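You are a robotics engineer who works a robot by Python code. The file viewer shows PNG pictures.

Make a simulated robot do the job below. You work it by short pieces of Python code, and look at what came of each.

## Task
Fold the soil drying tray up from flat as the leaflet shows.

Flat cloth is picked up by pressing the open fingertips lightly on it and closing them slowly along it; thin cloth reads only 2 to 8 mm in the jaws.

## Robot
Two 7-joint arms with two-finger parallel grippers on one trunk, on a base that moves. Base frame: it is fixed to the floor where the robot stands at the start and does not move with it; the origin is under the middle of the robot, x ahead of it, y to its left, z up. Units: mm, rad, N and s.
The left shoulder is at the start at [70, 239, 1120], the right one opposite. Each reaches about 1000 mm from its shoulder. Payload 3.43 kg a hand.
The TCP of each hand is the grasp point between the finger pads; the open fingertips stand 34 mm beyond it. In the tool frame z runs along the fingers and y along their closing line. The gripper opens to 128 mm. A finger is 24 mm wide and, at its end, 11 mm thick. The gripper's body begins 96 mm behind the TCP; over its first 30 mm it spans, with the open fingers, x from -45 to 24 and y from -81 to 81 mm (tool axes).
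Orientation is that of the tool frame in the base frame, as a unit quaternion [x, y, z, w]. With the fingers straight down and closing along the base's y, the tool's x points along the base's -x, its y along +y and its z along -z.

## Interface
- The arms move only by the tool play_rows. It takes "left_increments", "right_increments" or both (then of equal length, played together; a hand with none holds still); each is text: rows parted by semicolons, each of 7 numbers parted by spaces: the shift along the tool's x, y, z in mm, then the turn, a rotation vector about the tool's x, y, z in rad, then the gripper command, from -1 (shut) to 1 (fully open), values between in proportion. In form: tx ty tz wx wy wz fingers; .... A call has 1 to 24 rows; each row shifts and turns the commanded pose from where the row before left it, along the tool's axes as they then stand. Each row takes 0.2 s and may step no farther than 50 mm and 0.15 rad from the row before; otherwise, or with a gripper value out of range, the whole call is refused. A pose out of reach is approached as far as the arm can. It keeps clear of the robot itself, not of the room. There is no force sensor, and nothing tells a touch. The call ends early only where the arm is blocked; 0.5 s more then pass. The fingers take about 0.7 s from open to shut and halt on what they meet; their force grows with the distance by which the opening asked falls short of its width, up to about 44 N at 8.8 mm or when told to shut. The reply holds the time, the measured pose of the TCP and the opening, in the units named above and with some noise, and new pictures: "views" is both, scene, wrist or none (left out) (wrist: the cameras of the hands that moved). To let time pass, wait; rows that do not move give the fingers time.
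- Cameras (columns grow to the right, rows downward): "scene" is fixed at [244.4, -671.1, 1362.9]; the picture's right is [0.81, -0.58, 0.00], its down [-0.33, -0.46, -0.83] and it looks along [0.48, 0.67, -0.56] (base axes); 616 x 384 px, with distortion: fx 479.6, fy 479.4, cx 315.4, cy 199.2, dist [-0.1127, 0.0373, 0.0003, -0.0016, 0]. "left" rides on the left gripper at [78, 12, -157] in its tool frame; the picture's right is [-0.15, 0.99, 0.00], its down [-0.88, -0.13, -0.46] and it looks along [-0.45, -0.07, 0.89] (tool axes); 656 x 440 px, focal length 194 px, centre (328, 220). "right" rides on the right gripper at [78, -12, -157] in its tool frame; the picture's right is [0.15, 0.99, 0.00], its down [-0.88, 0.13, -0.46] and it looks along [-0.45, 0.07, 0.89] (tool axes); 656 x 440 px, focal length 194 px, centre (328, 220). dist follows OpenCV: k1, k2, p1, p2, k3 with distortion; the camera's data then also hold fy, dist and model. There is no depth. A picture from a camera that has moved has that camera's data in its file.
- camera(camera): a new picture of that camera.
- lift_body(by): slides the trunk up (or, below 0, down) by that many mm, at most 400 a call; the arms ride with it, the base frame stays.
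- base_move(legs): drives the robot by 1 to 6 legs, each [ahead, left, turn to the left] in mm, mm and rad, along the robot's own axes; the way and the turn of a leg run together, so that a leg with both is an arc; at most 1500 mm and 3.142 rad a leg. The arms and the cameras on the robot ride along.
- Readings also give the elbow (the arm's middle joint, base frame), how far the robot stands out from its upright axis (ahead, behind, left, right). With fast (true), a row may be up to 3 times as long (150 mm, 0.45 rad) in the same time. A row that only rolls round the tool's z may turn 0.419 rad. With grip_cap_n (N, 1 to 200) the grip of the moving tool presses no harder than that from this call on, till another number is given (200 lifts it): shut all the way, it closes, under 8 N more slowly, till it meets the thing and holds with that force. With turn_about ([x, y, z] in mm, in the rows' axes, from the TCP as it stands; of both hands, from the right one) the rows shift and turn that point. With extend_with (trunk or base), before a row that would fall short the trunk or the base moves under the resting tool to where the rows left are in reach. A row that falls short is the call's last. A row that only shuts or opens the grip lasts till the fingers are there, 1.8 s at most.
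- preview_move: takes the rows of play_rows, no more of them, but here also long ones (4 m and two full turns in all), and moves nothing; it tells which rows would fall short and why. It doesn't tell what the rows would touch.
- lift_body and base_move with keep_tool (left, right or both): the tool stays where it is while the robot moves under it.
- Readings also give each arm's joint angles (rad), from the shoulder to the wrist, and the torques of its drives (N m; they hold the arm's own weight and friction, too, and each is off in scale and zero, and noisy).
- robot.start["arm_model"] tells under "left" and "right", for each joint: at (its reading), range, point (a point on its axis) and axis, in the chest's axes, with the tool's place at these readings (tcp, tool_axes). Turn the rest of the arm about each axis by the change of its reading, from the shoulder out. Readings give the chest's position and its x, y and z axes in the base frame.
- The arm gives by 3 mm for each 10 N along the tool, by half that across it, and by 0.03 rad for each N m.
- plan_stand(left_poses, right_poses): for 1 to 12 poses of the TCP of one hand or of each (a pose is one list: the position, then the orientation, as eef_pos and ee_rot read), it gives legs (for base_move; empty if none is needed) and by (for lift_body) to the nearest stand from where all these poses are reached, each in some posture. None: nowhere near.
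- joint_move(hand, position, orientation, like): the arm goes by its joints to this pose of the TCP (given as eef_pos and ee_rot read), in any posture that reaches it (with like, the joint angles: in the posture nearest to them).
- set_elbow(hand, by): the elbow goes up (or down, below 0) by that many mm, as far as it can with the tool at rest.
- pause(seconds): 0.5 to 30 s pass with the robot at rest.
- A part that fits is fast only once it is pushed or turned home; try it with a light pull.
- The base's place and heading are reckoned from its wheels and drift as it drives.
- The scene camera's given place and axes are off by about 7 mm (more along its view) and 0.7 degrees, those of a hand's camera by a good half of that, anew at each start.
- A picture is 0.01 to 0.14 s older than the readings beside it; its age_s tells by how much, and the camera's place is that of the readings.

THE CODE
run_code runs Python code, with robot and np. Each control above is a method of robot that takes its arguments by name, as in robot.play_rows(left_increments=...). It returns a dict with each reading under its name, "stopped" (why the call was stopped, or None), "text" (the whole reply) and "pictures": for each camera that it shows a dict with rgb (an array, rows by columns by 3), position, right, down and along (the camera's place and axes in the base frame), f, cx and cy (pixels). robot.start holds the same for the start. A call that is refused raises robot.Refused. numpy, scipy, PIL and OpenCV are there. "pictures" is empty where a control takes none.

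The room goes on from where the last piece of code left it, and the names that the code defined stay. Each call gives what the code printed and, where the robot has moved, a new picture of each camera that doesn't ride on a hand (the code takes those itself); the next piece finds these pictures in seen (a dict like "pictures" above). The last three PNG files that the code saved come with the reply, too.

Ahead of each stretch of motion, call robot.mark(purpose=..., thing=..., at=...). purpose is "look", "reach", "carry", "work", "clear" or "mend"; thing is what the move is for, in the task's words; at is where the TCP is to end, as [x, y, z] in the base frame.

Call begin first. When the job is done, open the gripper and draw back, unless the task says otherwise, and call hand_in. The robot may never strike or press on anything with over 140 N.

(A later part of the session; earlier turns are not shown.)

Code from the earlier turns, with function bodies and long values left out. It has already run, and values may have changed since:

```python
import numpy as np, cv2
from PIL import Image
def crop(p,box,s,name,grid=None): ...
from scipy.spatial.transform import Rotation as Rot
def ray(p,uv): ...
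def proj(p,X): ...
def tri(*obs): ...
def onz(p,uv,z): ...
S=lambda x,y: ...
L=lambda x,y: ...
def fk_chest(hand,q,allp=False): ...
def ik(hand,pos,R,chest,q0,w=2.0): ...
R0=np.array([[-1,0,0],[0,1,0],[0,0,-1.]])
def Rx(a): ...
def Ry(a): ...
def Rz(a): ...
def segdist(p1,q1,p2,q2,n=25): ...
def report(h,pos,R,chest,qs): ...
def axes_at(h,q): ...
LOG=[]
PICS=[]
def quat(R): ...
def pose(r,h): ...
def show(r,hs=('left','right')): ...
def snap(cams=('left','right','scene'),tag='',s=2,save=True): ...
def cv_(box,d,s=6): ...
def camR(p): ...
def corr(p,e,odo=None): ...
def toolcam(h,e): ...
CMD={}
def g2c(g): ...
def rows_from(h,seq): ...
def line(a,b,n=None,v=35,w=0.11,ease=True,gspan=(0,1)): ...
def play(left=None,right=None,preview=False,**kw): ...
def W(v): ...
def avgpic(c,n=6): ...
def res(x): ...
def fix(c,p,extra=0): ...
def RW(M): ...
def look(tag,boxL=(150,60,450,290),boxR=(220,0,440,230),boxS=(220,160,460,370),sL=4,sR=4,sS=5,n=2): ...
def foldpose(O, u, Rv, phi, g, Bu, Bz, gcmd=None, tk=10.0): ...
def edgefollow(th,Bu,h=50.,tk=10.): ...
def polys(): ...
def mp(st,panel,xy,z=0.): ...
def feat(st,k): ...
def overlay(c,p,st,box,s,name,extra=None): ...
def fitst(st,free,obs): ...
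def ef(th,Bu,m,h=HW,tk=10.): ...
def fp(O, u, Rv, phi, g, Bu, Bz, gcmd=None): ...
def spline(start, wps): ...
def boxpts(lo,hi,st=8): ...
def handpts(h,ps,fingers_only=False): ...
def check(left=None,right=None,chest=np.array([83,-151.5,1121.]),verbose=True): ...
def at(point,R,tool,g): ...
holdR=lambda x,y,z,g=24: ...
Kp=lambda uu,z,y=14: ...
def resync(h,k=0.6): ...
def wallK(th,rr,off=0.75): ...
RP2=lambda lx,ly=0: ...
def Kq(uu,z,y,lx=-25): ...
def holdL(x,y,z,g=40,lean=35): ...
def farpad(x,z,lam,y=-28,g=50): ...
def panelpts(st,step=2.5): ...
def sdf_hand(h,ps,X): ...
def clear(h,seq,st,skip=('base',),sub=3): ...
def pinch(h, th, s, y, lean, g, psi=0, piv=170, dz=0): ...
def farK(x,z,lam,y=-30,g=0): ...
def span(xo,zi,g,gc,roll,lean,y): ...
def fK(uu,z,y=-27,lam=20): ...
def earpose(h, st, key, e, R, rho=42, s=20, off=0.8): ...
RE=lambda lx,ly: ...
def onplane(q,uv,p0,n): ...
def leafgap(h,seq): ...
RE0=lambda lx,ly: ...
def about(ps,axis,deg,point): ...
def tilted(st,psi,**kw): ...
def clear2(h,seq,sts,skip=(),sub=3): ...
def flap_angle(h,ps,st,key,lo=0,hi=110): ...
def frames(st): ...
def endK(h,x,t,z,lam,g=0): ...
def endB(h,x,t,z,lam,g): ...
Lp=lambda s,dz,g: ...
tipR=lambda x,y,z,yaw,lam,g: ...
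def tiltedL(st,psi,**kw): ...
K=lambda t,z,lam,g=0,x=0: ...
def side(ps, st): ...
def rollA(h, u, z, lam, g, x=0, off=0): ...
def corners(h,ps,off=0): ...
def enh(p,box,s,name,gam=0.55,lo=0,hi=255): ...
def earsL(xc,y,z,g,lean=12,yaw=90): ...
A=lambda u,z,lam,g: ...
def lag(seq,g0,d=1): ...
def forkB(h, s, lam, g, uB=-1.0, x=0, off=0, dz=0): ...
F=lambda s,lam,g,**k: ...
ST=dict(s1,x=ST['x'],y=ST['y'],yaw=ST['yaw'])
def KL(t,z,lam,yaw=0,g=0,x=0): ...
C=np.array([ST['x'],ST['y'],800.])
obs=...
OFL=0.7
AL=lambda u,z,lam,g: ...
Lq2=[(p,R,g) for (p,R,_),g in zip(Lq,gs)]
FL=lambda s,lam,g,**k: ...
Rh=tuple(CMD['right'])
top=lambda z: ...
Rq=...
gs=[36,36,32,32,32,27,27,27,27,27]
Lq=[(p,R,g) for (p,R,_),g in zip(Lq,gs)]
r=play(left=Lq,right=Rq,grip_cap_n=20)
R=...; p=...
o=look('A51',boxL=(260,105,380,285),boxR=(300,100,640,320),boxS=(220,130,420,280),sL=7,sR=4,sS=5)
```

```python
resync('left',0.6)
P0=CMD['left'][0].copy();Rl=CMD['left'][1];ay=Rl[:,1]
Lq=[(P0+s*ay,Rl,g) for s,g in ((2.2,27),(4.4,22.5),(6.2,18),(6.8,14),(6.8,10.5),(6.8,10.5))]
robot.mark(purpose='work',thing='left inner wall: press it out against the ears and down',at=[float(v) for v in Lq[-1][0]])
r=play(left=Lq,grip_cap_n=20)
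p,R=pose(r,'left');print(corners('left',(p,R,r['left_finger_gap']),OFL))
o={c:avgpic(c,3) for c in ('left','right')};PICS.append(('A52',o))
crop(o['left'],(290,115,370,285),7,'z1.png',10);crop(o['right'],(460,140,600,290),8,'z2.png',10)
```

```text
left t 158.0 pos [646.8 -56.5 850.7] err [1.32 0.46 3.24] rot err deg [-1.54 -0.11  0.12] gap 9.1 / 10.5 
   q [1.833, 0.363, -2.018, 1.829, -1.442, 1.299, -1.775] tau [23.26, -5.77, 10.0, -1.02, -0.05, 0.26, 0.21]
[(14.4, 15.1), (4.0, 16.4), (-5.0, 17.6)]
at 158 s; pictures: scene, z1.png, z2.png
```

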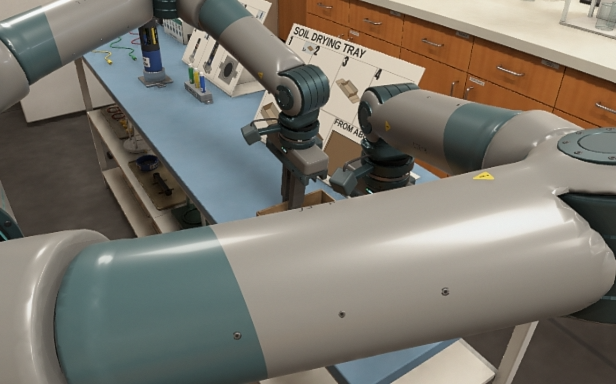

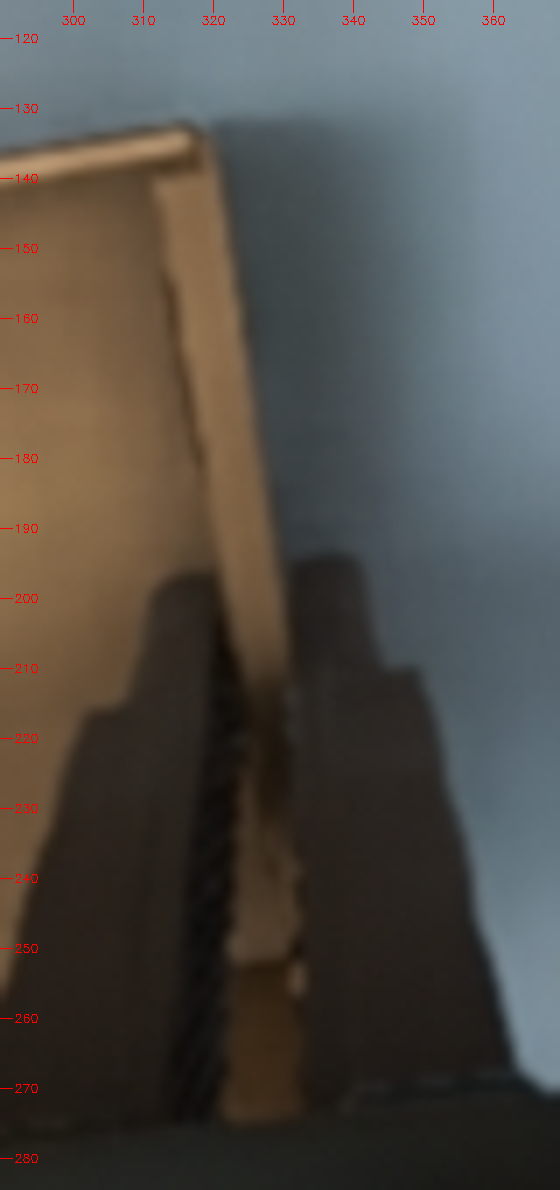

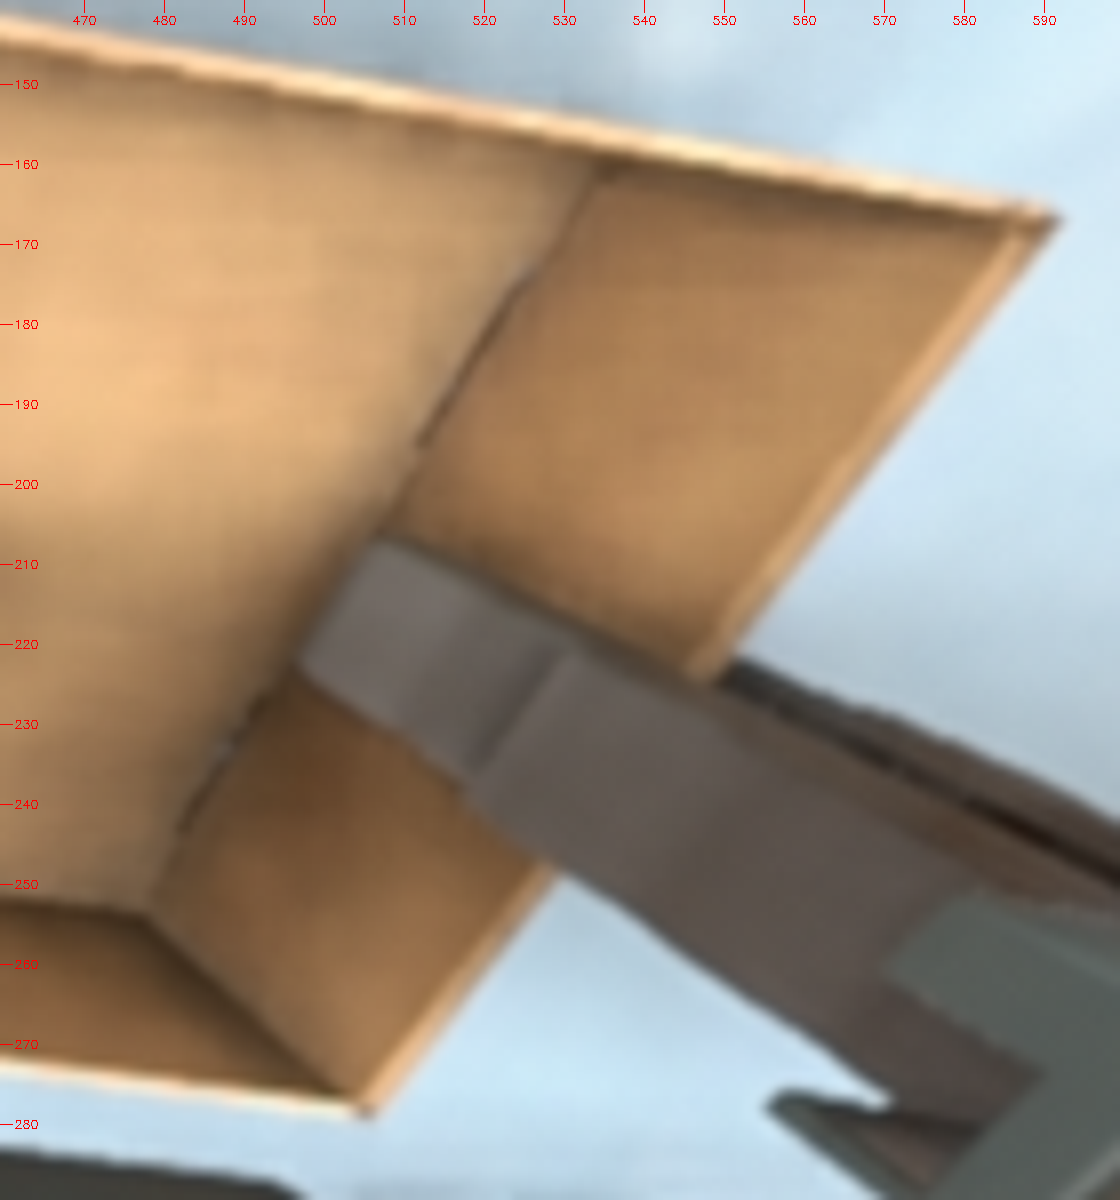

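```python
P0=CMD['left'][0].copy();Rl=CMD['left'][1]
Lq=[(P0+[0,0,-s],Rl,10.5) for s in (3,6,7,7,7)]+[(P0+[0,0,-7],Rl,15.),(P0+[0,0,-5],Rl,22.),(P0+[0,0,-3],Rl,22.)]
print(corners('left',Lq[4],OFL))
robot.mark(purpose='work',thing='left inner wall: press it down so the tabs click, then check that it holds',at=[float(v) for v in Lq[-1][0]])
r=play(left=Lq)
p,R=pose(r,'left');print(corners('left',(p,R,r['left_finger_gap']),OFL))
o={c:avgpic(c,3) for c in ('left','right')};PICS.append(('A53',o))
crop(o['left'],(290,115,370,285),7,'z1.png',10);crop(o['right'],(460,140,600,290),8,'z2.png',10)
```

```text
[(14.7, 4.4), (4.3, 6.1), (-6.1, 7.7)]
left t 160.6 pos [645.4 -58.8 845.2] err [-0.08 -1.84  0.74] rot err deg [ 0.29 -0.36  0.1 ] gap 22.2 / 22.0 
   q [1.829, 0.342, -2.03, 1.826, -1.454, 1.314, -1.756] tau [26.6, -2.75, 11.09, -2.44, -0.23, -0.11, 0.32]
[(22.1, 8.2), (11.7, 9.9), (-10.2, 13.4)]
at 161 s; pictures: scene, z1.png, z2.png
```

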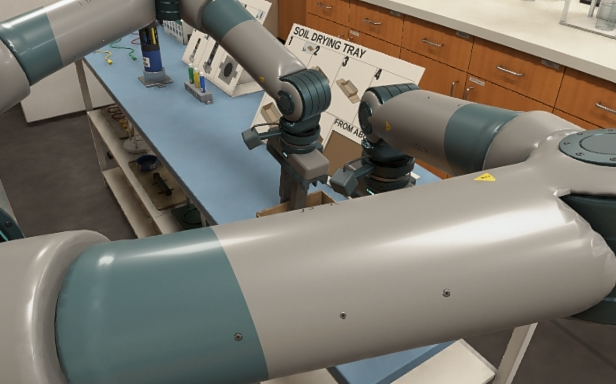

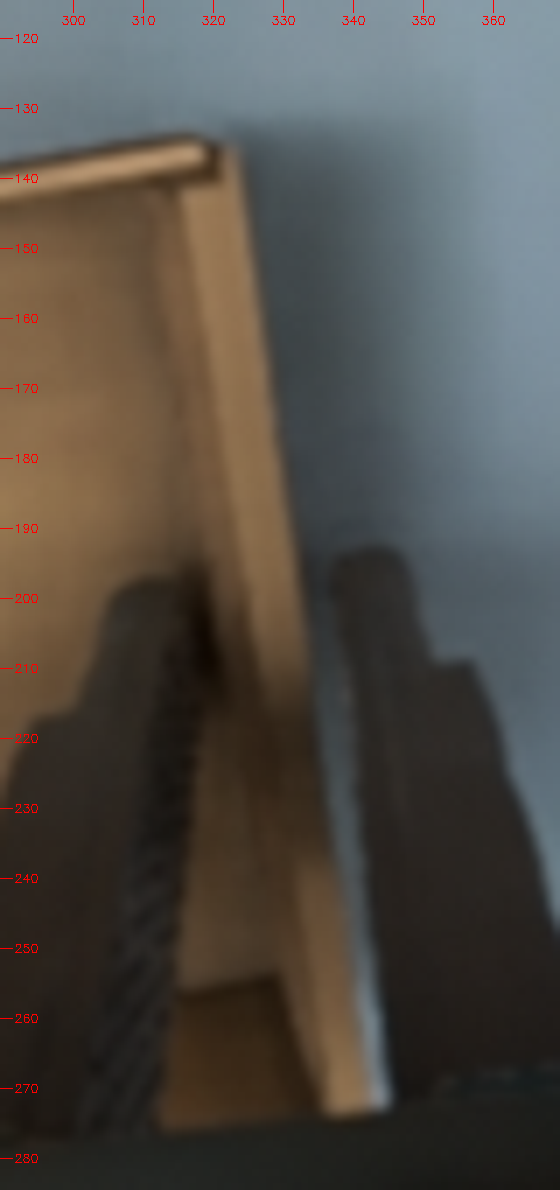

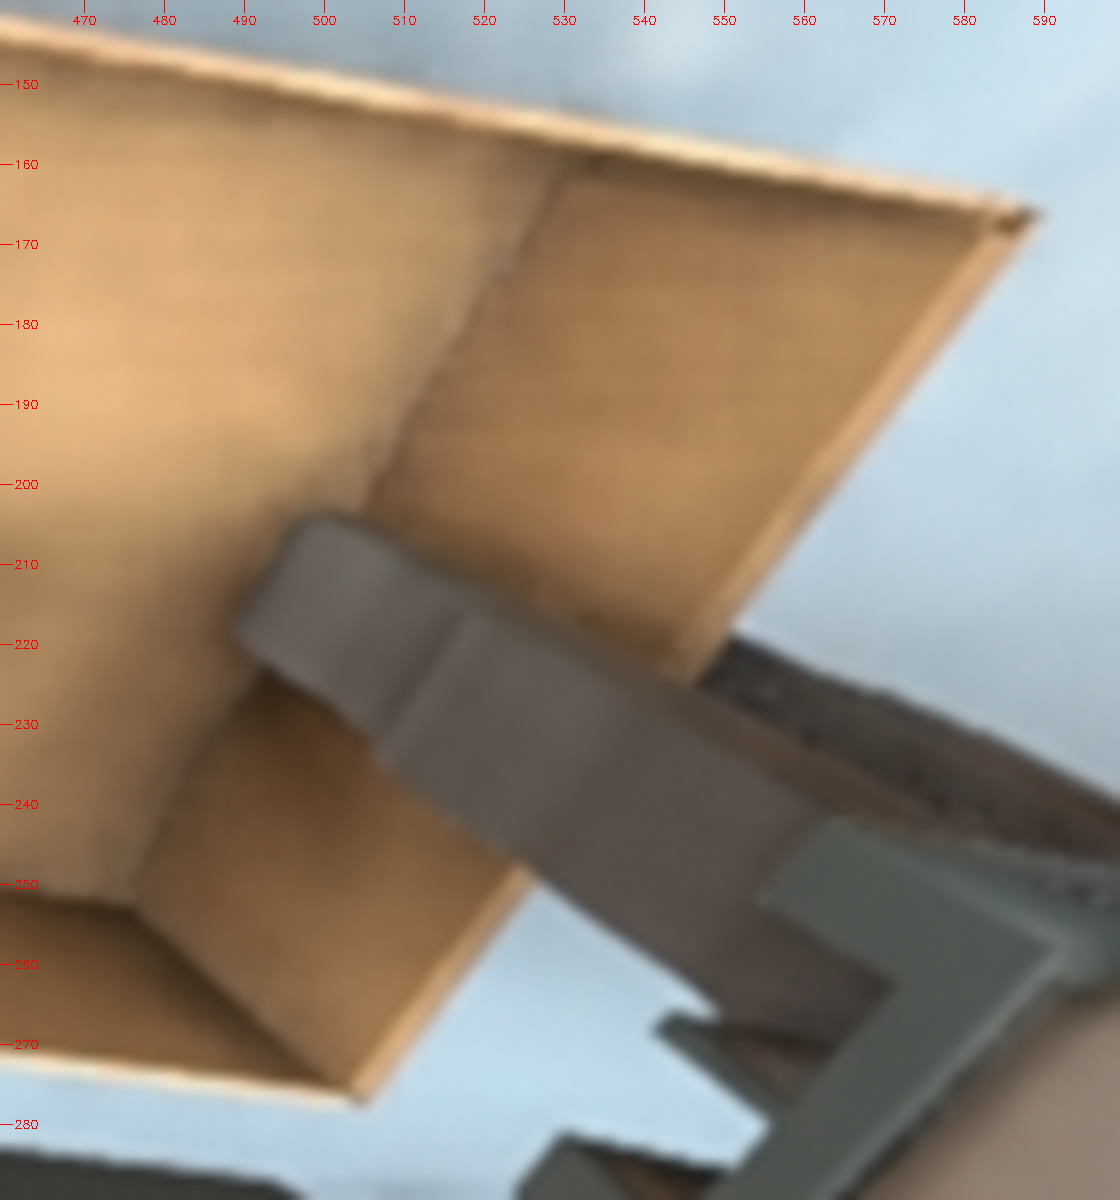

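```python
resync('left',0.8)
AL=lambda u,z,lam,g:rollA('left',u,z,lam,g,0,OFL)
Lh=(CMD['left'][0],CMD['left'][1],60.)
Lq=spline(Lh,[(3,AL(22,56,-2,60)),(5,AL(1,61,0,60)),(6,AL(-1.9,57,0,60)),(8,AL(-1.9,48.5,0,60))])
Lq=[(p,R,g) for (p,R,_),g in zip(Lq,[35,50,60,60,60,60,60,60])]
for ps in Lq: print(corners('left',ps,OFL))
check(Lq,None)
robot.mark(purpose='work',thing='left inner wall: press its top down',at=[float(v) for v in Lq[-1][0]])
r=play(left=Lq)
p,R=pose(r,'left');print(corners('left',(p,R,r['left_finger_gap']),OFL))
p,R=pose(r,'right');print(corners('right',(p,R,r['right_finger_gap']),0))
o=look('A54',boxL=(40,110,340,300),boxR=(330,110,630,300),boxS=(220,130,420,280),sL=5,sR=5,sS=5,n=3)
```

```text
[(26.7, 22.5), (16.2, 23.8), (-18.5, 28.0)]
[(31.7, 42.8), (21.3, 43.6), (-28.6, 47.2)]
[(32.5, 55.6), (22.0, 56.0), (-38.0, 58.1)]
[(21.7, 59.4), (11.2, 59.5), (-48.8, 60.2)]
[(11.5, 61.0), (1.0, 61.0), (-59.0, 61.0)]
[(8.6, 57.0), (-1.9, 57.0), (-61.9, 57.0)]
[(8.6, 52.0), (-1.9, 52.0), (-61.9, 52.0)]
[(8.6, 48.5), (-1.9, 48.5), (-61.9, 48.5)]
1 gap hands 56 | L [646. -56. 860.] zmin 22.4 step 15 0.036 | R [ 640. -295.  884.] zmin 50.0 step 0 0.0
2 gap hands 68 | L [646. -51. 879.] zmin 42.8 step 20 0.049 | R [ 640. -295.  884.] zmin 50.0 step 0 0.0
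3 gap hands 80 | L [646. -46. 891.] zmin 55.6 step 13 0.038 | R [ 640. -295.  884.] zmin 50.0 step 0 0.0
4 gap hands 95 | L [647. -34. 894.] zmin 59.4 step 12 0.023 | R [ 640. -295.  884.] zmin 50.0 step 0 0.0
5 gap hands 108 | L [647. -24. 895.] zmin 61.0 step 11 0.011 | R [ 640. -295.  884.] zmin 50.0 step 0 0.0
6 gap hands 110 | L [647. -21. 891.] zmin 57.0 step 5 0.0 | R [ 640. -295.  884.] zmin 50.0 step 0 0.0
7 gap hands 110 | L [647. -21. 886.] zmin 52.0 step 5 0.0 | R [ 640. -295.  884.] zmin 50.0 step 0 0.0
8 gap hands 110 | L [647. -21. 882.] zmin 48.5 step 4 0.0 | R [ 640. -295.  884.] zmin 50.0 step 0 0.0
left t 162.4 pos [647.2 -18.  887.7] err [0.35 2.74 5.2 ] rot err deg [-0.46 -0.22 -0.09] gap 60.2 / 60 
   q [1.864, 0.539, -1.96, 1.895, -1.403, 1.265, -1.885] tau [20.51, -4.45, 7.81, -2.04, -0.54, 0.02, 0.13]
[(6.2, 54.0), (-4.3, 53.9), (-64.5, 53.5)]
[(6.8, 54.5), (-3.7, 54.4), (-63.5, 54.2)]
at 162 s; pictures: scene, L_A54.png, R_A54.png, S_A54.png
```

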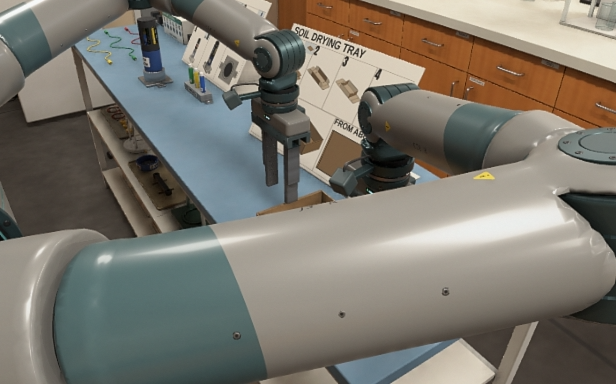

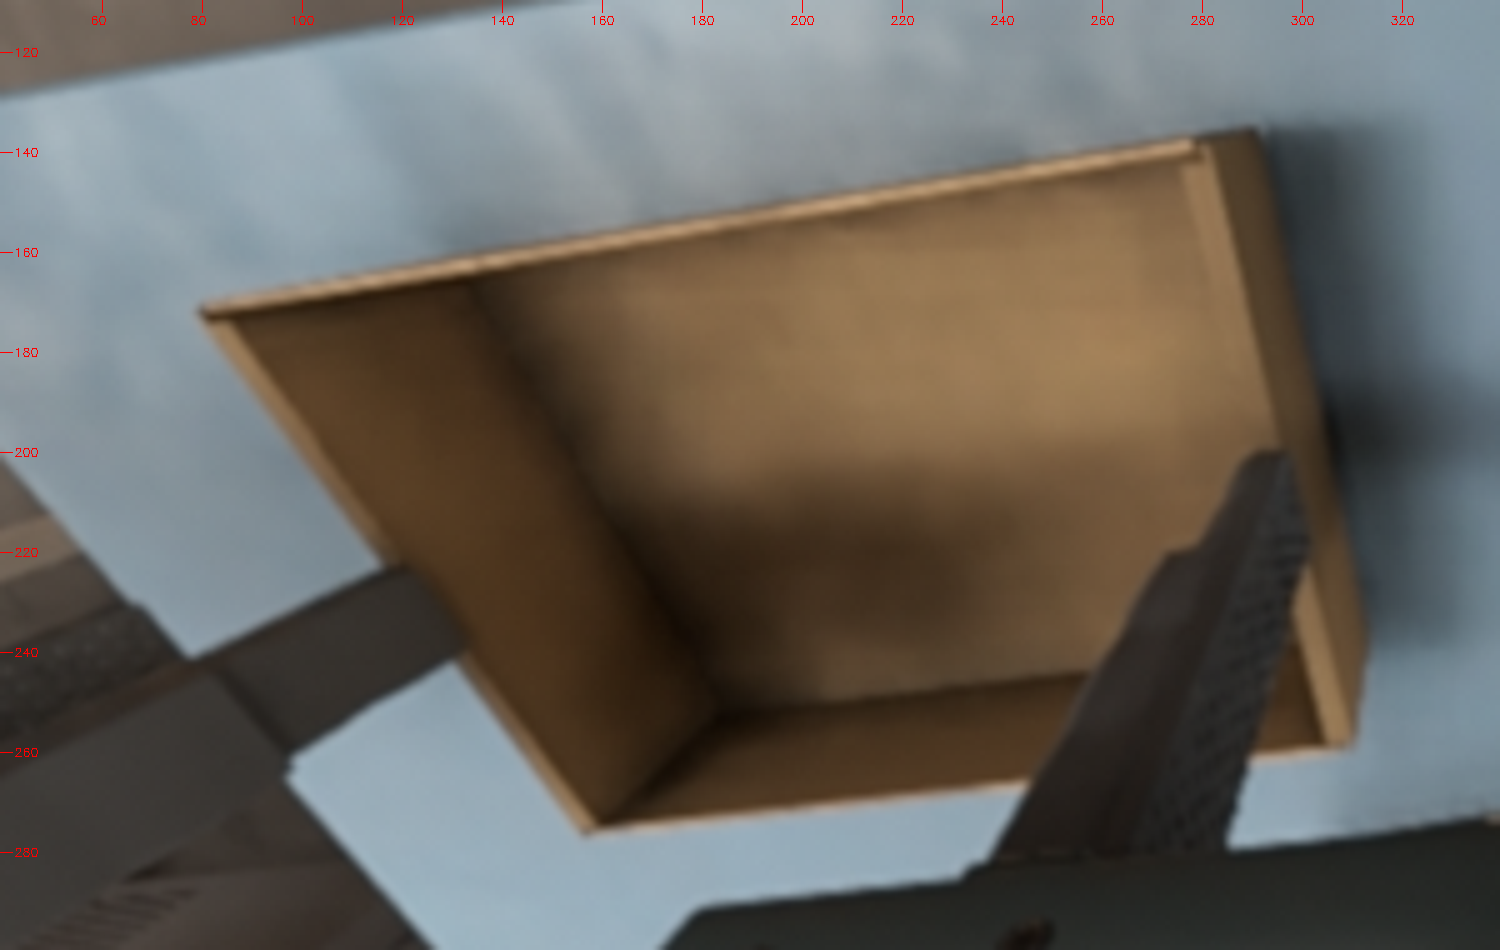

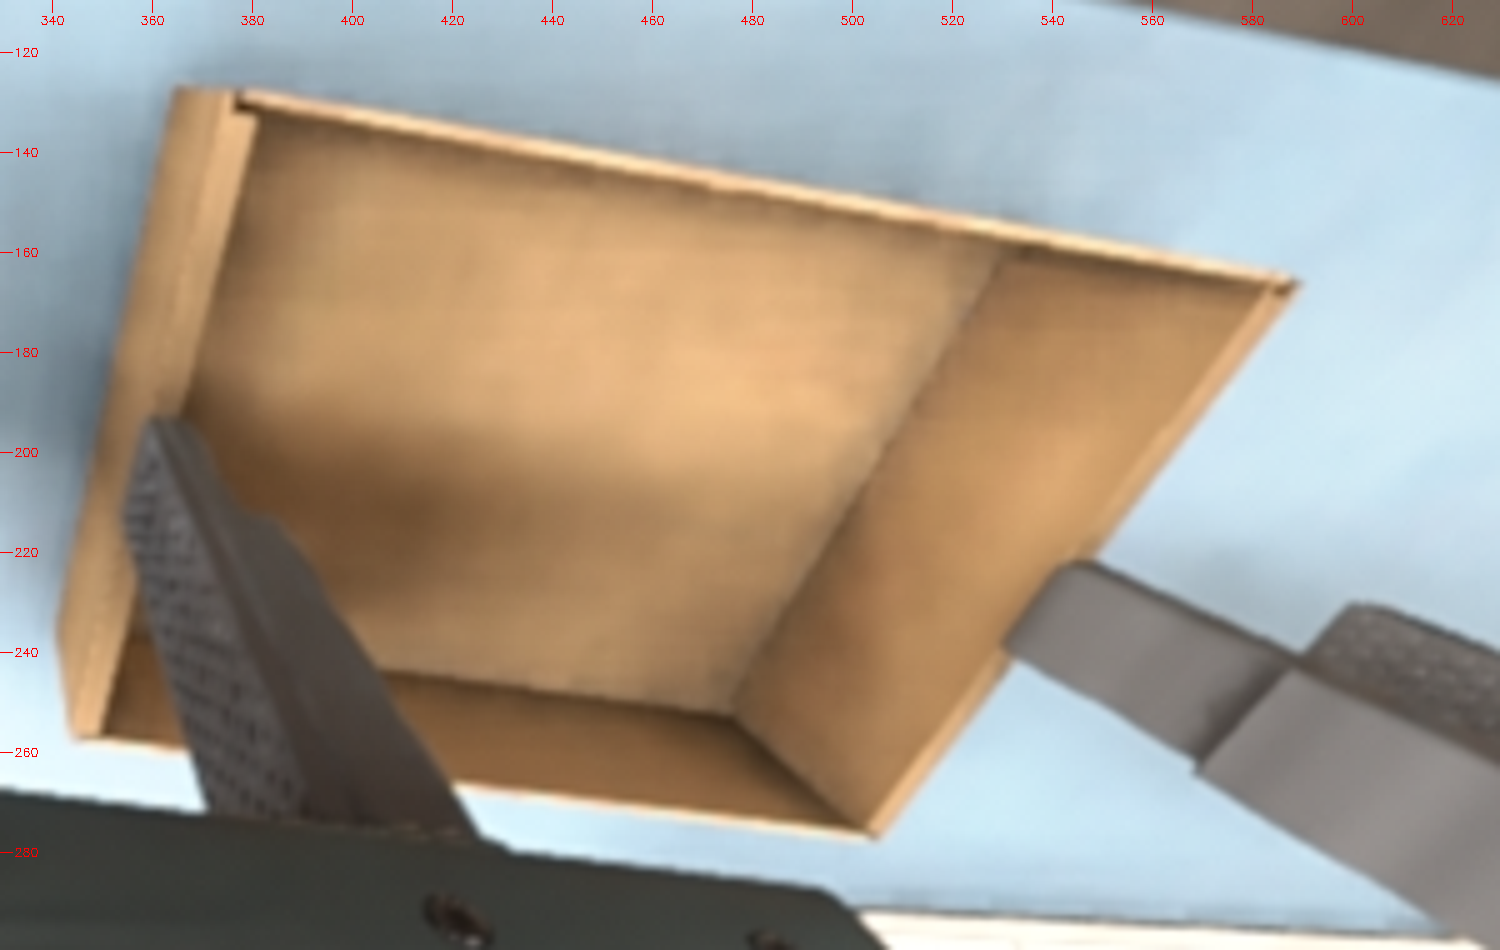

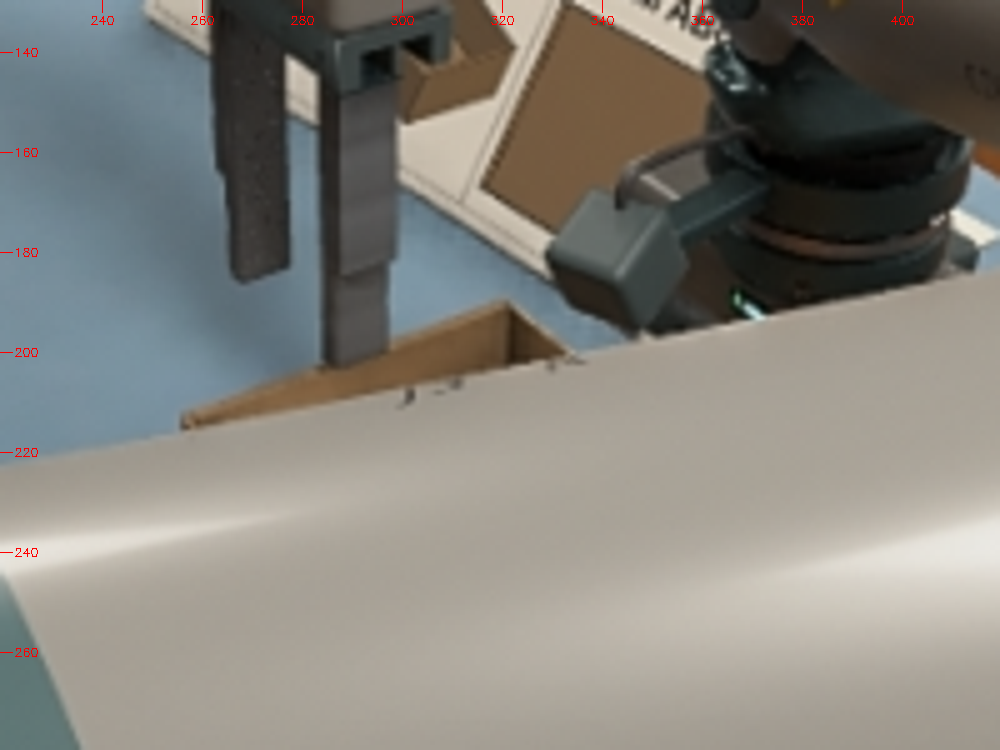

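```python
import re
print({l.split(':')[0] for rr in LOG[-25:] for l in rr['text'].split('\n')})
seqs={}
for h,sy in (('left',1),('right',-1)):
    p,R=pose(r,h)
    end=(np.array([590.,C[1]+sy*235,965.]),RW(Rx(-sy*26)@R0),60.)
    s=spline(CMD[h],[(2,(p+[0,0,14],CMD[h][1],60.)),(5,(p+[-14,sy*28,52],RW(Rx(-sy*9)@R0),60.)),(10,end)])
    seqs[h]=[(a,b,g) for (a,b,_),g in zip(s,[60,60,60,60,80,100,120,128,128,128])]
    leafgap(h,seqs[h]);clear(h,seqs[h],dict(ST,oL=90,iL=180,oR=90,iR=180),sub=2)
mx=max(Rot.from_matrix(a[1]@b[1].T).magnitude() for s in seqs.values() for a,b in zip(s[1:],s[:-1]));print(mx)
robot.mark(purpose='clear',thing='soil drying tray',at=[float(v) for v in seqs['right'][-1][0]])
r=play(left=seqs['left'],right=seqs['right'],grip_cap_n=200)
o=look('A55',boxL=(150,130,330,290),boxR=(330,120,510,280),boxS=(235,170,425,320),sL=7,sR=7,sS=7,n=3)
```

```text
{'left_eef_pos', 'clock', "right joints allow a turn about the tool's z of", 'right_elbow', 'left_joint torques', 'right_ee_rot', 'right_eef_pos', 'left_finger_gap', 'trunk travel left (down, up)', "left joints allow a turn about the tool's z of", 'robot x, y, heading', 'right_joint angles', 'stands out', 'right_finger_gap', 'chest position', 'left_joint angles', 'chest axes', 'left_ee_rot', 'right_joint torques', 'left_elbow'}
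leaflet gap [140, 145, 152, 162, 170, 176, 184, 192, 200, 205]
left 1:0bL 2:10bL 3:22bL 4:38bL 5:54bL 6:68bL 7:82bL 8:96bL 9:110bL 10:120bL
leaflet gap [227, 231, 240, 256, 265, 276, 290, 309, 326, 336]
right 1:1bR 2:11bR 3:23bR 4:39bR 5:55bR 6:69bR 7:82bR 8:97bR 9:111bR 10:121bR
0.07231385612845447
left t 165.4 pos [592.1  79.4 965. ] err [2.1 2.4 0. ] rot err deg [ 0.1   0.14 -0.04] gap 128.1 / 128 
   q [1.862, 1.058, -1.78, 2.07, -1.155, 1.175, -2.229] tau [19.59, -8.04, 11.64, -2.26, 0.21, -0.56, 0.2]
right t 165.4 pos [ 589.9 -394.6  965.6] err [-0.1 -1.6  0.6] rot err deg [-0.23  0.04  0.23] gap 127.6 / 128 
   q [1.798, 1.098, -1.693, 2.077, -1.19, 1.218, -2.189] tau [16.39, -3.12, 7.85, -0.86, 0.12, -0.54, 0.15]
at 165 s; pictures: scene, L_A55.png, R_A55.png, S_A55.png
```

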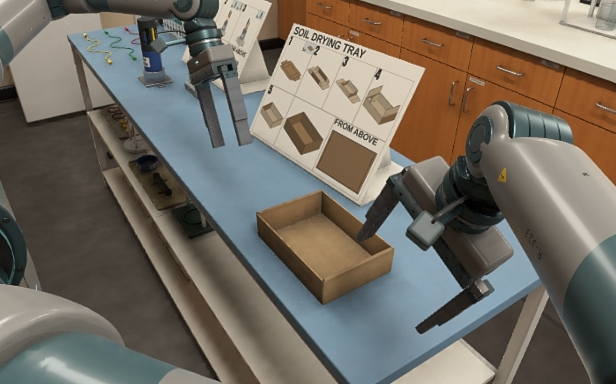

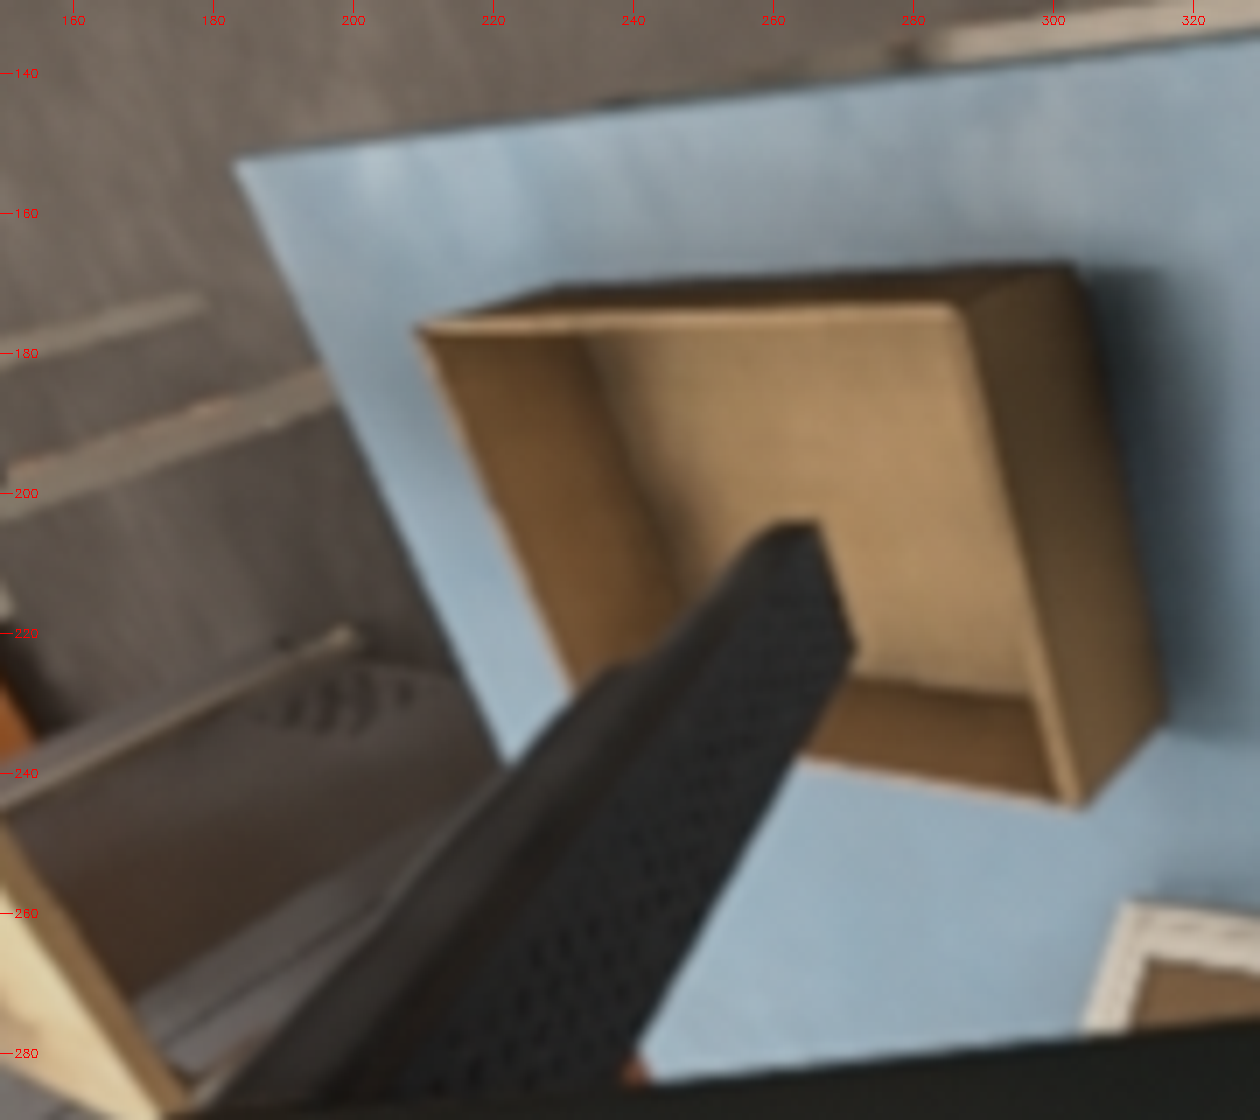

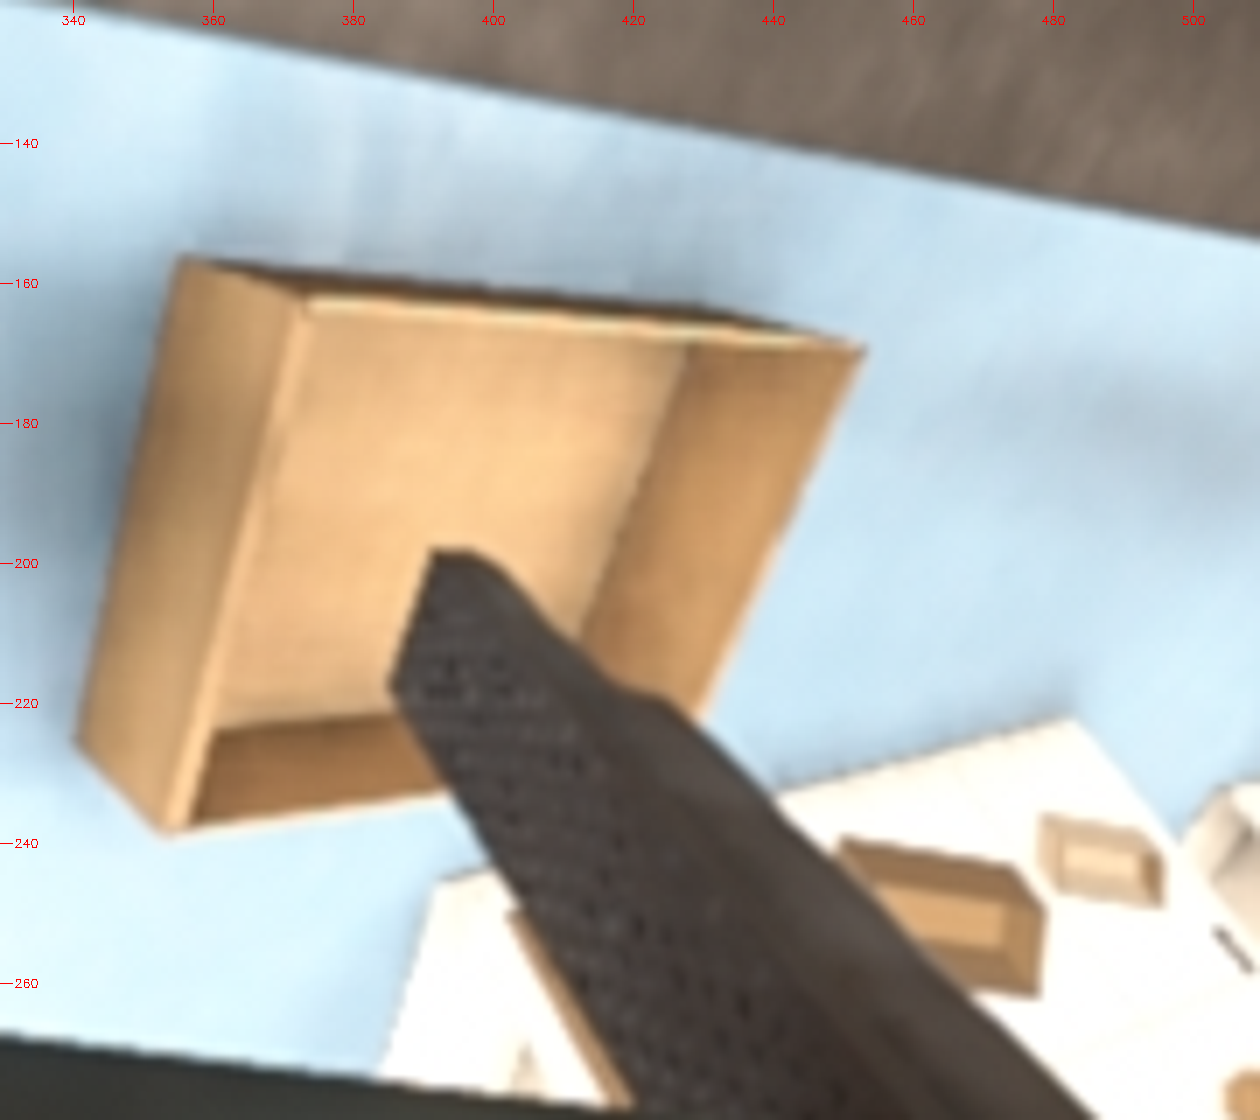

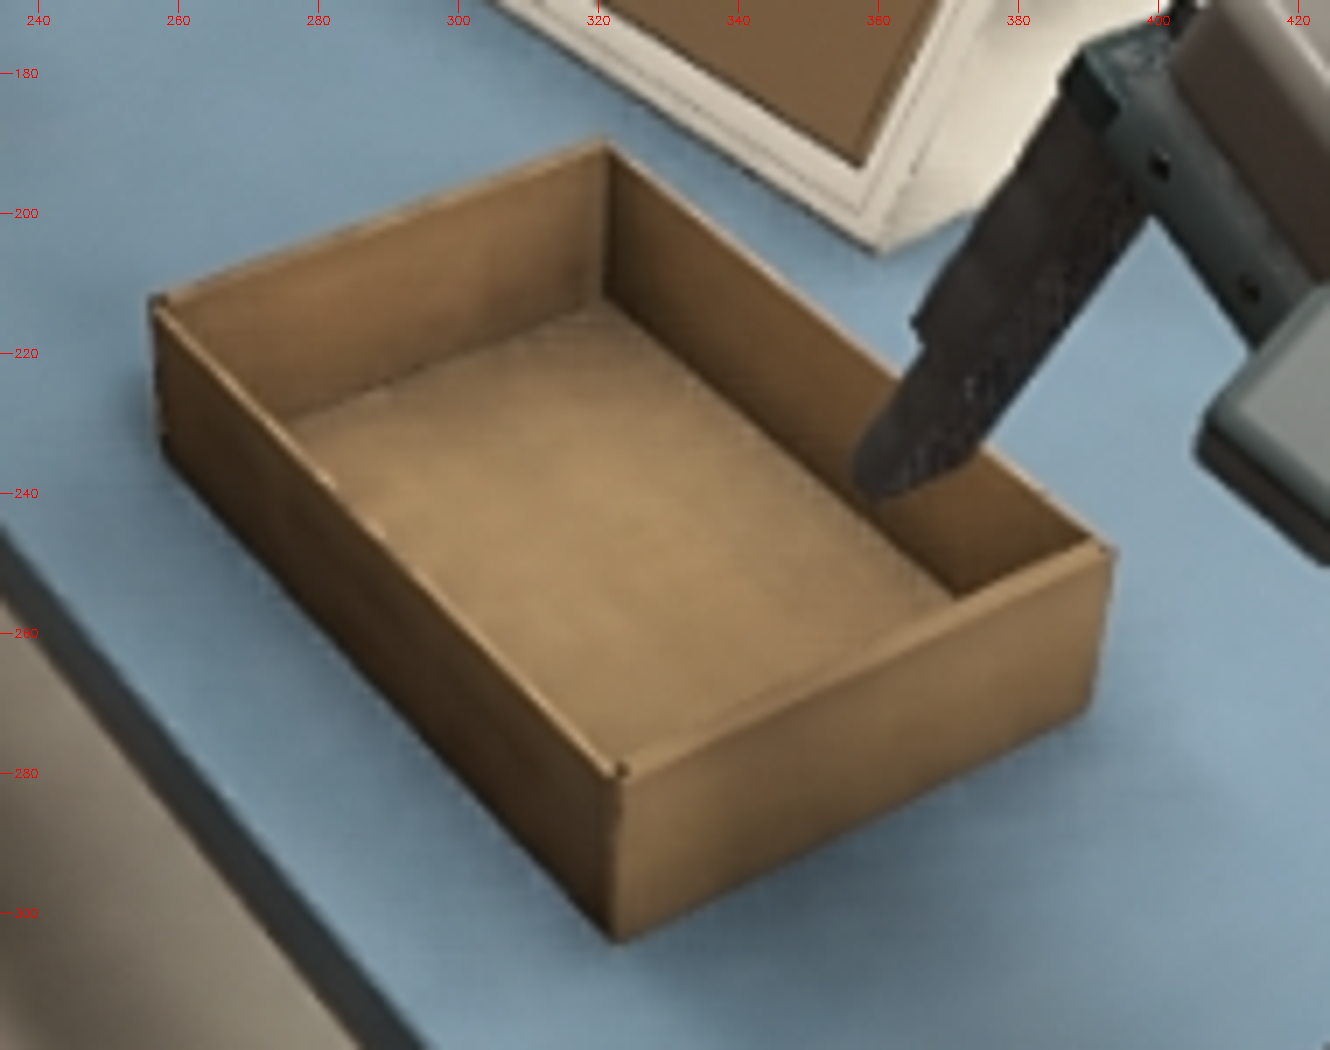

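```python
r=robot.pause(seconds=4)
o2={c:avgpic(c,3) for c in ('left','right','scene')}
for c,b in (('scene',(250,185,400,310)),('left',(205,165,320,250)),('right',(338,152,456,242))):
    a=o[c]['rgb'][b[1]:b[3],b[0]:b[2]].astype(float);d=o2[c]['rgb'][b[1]:b[3],b[0]:b[2]].astype(float)
    e=cv2.GaussianBlur(np.abs(a-d).mean(2),(3,3),0);print(c,'change mean',e.mean().round(2),'max',e.max().round(1))
obs=[('scene',o2['scene'],cv_((235,170),{'wRN':(615,772),'wLN':(158,310),'wLF':(611,148),'wRF':(1100,541),'oRF':(1112,553),'oRN':(626,779),'oLF':(603,138),'bRN':(618,938),'bRF':(1088,706),'bLN':(166,455)},7))]
sF=fitst(dict(ST,oL=90,iL=180,oR=90,iR=180),['x','y','yaw','wN','wF','oR','oL'],obs)
Image.fromarray(np.vstack([robot.start['pictures']['scene']['rgb'],o2['scene']['rgb']]).astype(np.uint8)).resize((1232,1536),Image.BICUBIC).save('cmp.png')
```

```text
scene change mean 0.94 max 34.6
left change mean 4.45 max 13.9
right change mean 1.39 max 11.5
{'x': 644.7, 'y': -157.7, 'yaw': -1.5, 'wN': 90.4, 'eRN': 90.0, 'eLN': 87.4, 'wF': 91.5, 'eRF': 90.0, 'eLF': 86.0, 'oL': 89.3, 'iL': 180.0, 'oR': 89.0, 'iR': 180.0, 'bR': 90.0} rms px 0.6 max 1.2
at 169 s; pictures: scene, cmp.png
```

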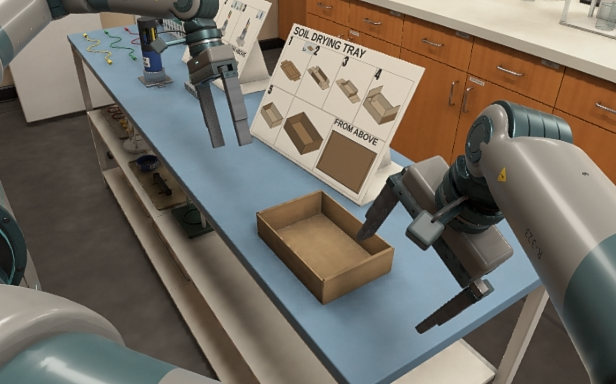

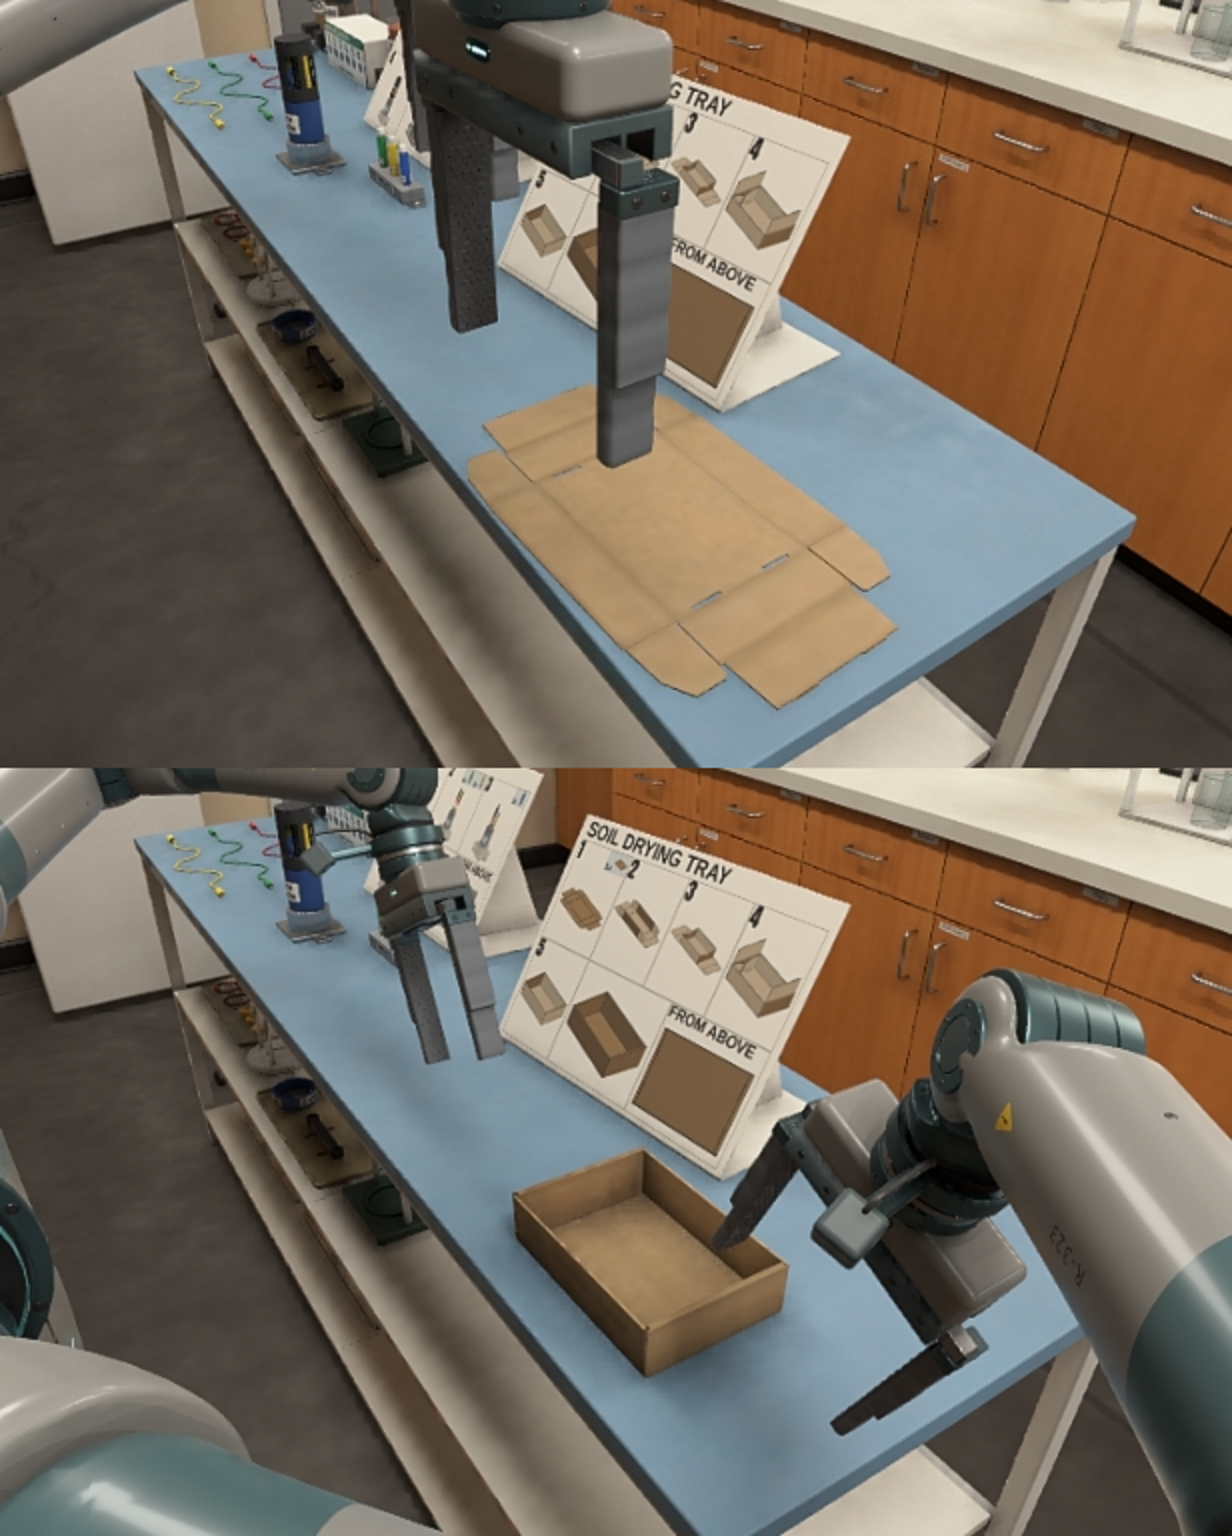

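```python
b=(250,185,400,310)
a=o['scene']['rgb'][b[1]:b[3],b[0]:b[2]].astype(float);d=o2['scene']['rgb'][b[1]:b[3],b[0]:b[2]].astype(float)
e=np.abs(a-d).mean(2)
im=np.hstack([d,np.repeat(np.clip(e*6,0,255)[...,None],3,2)]).astype(np.uint8)
Image.fromarray(im).resize((im.shape[1]*5,im.shape[0]*5),Image.BICUBIC).save('diff.png')
```

```text
at 169 s; pictures: diff.png
```

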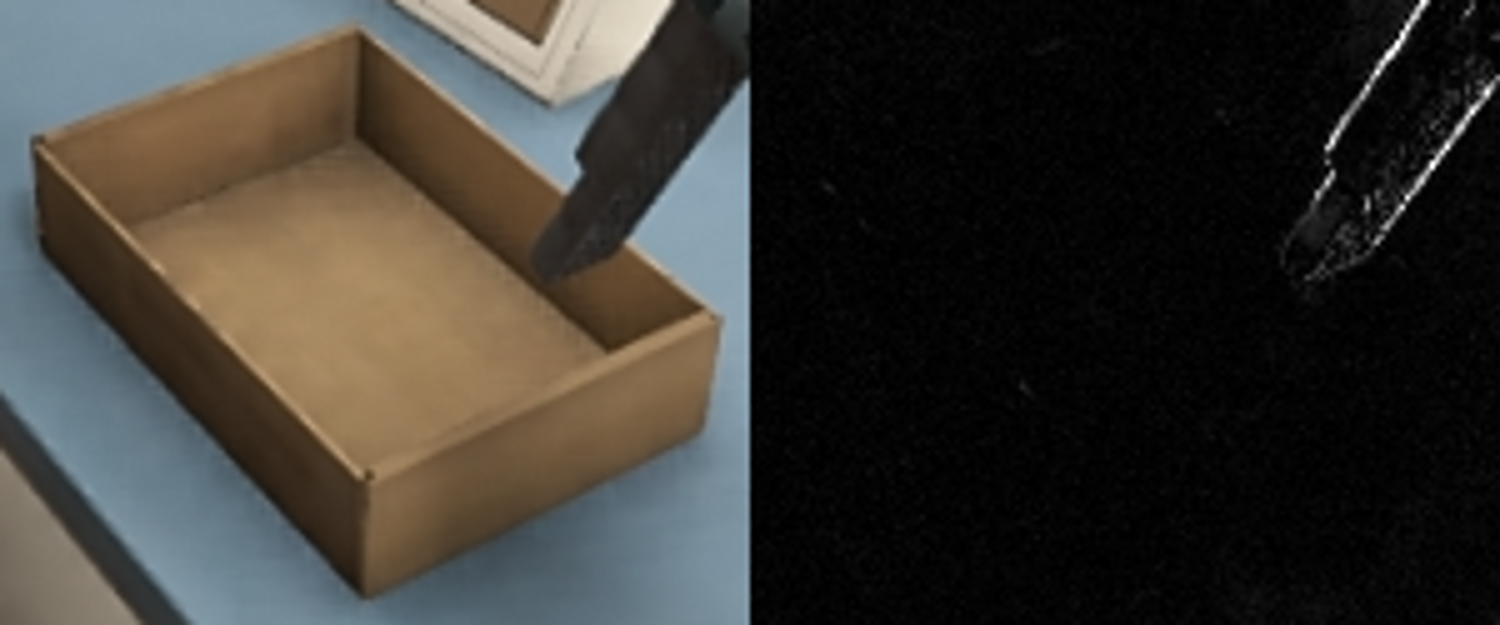

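Request:
hand_in()

```text
Handed in.
```

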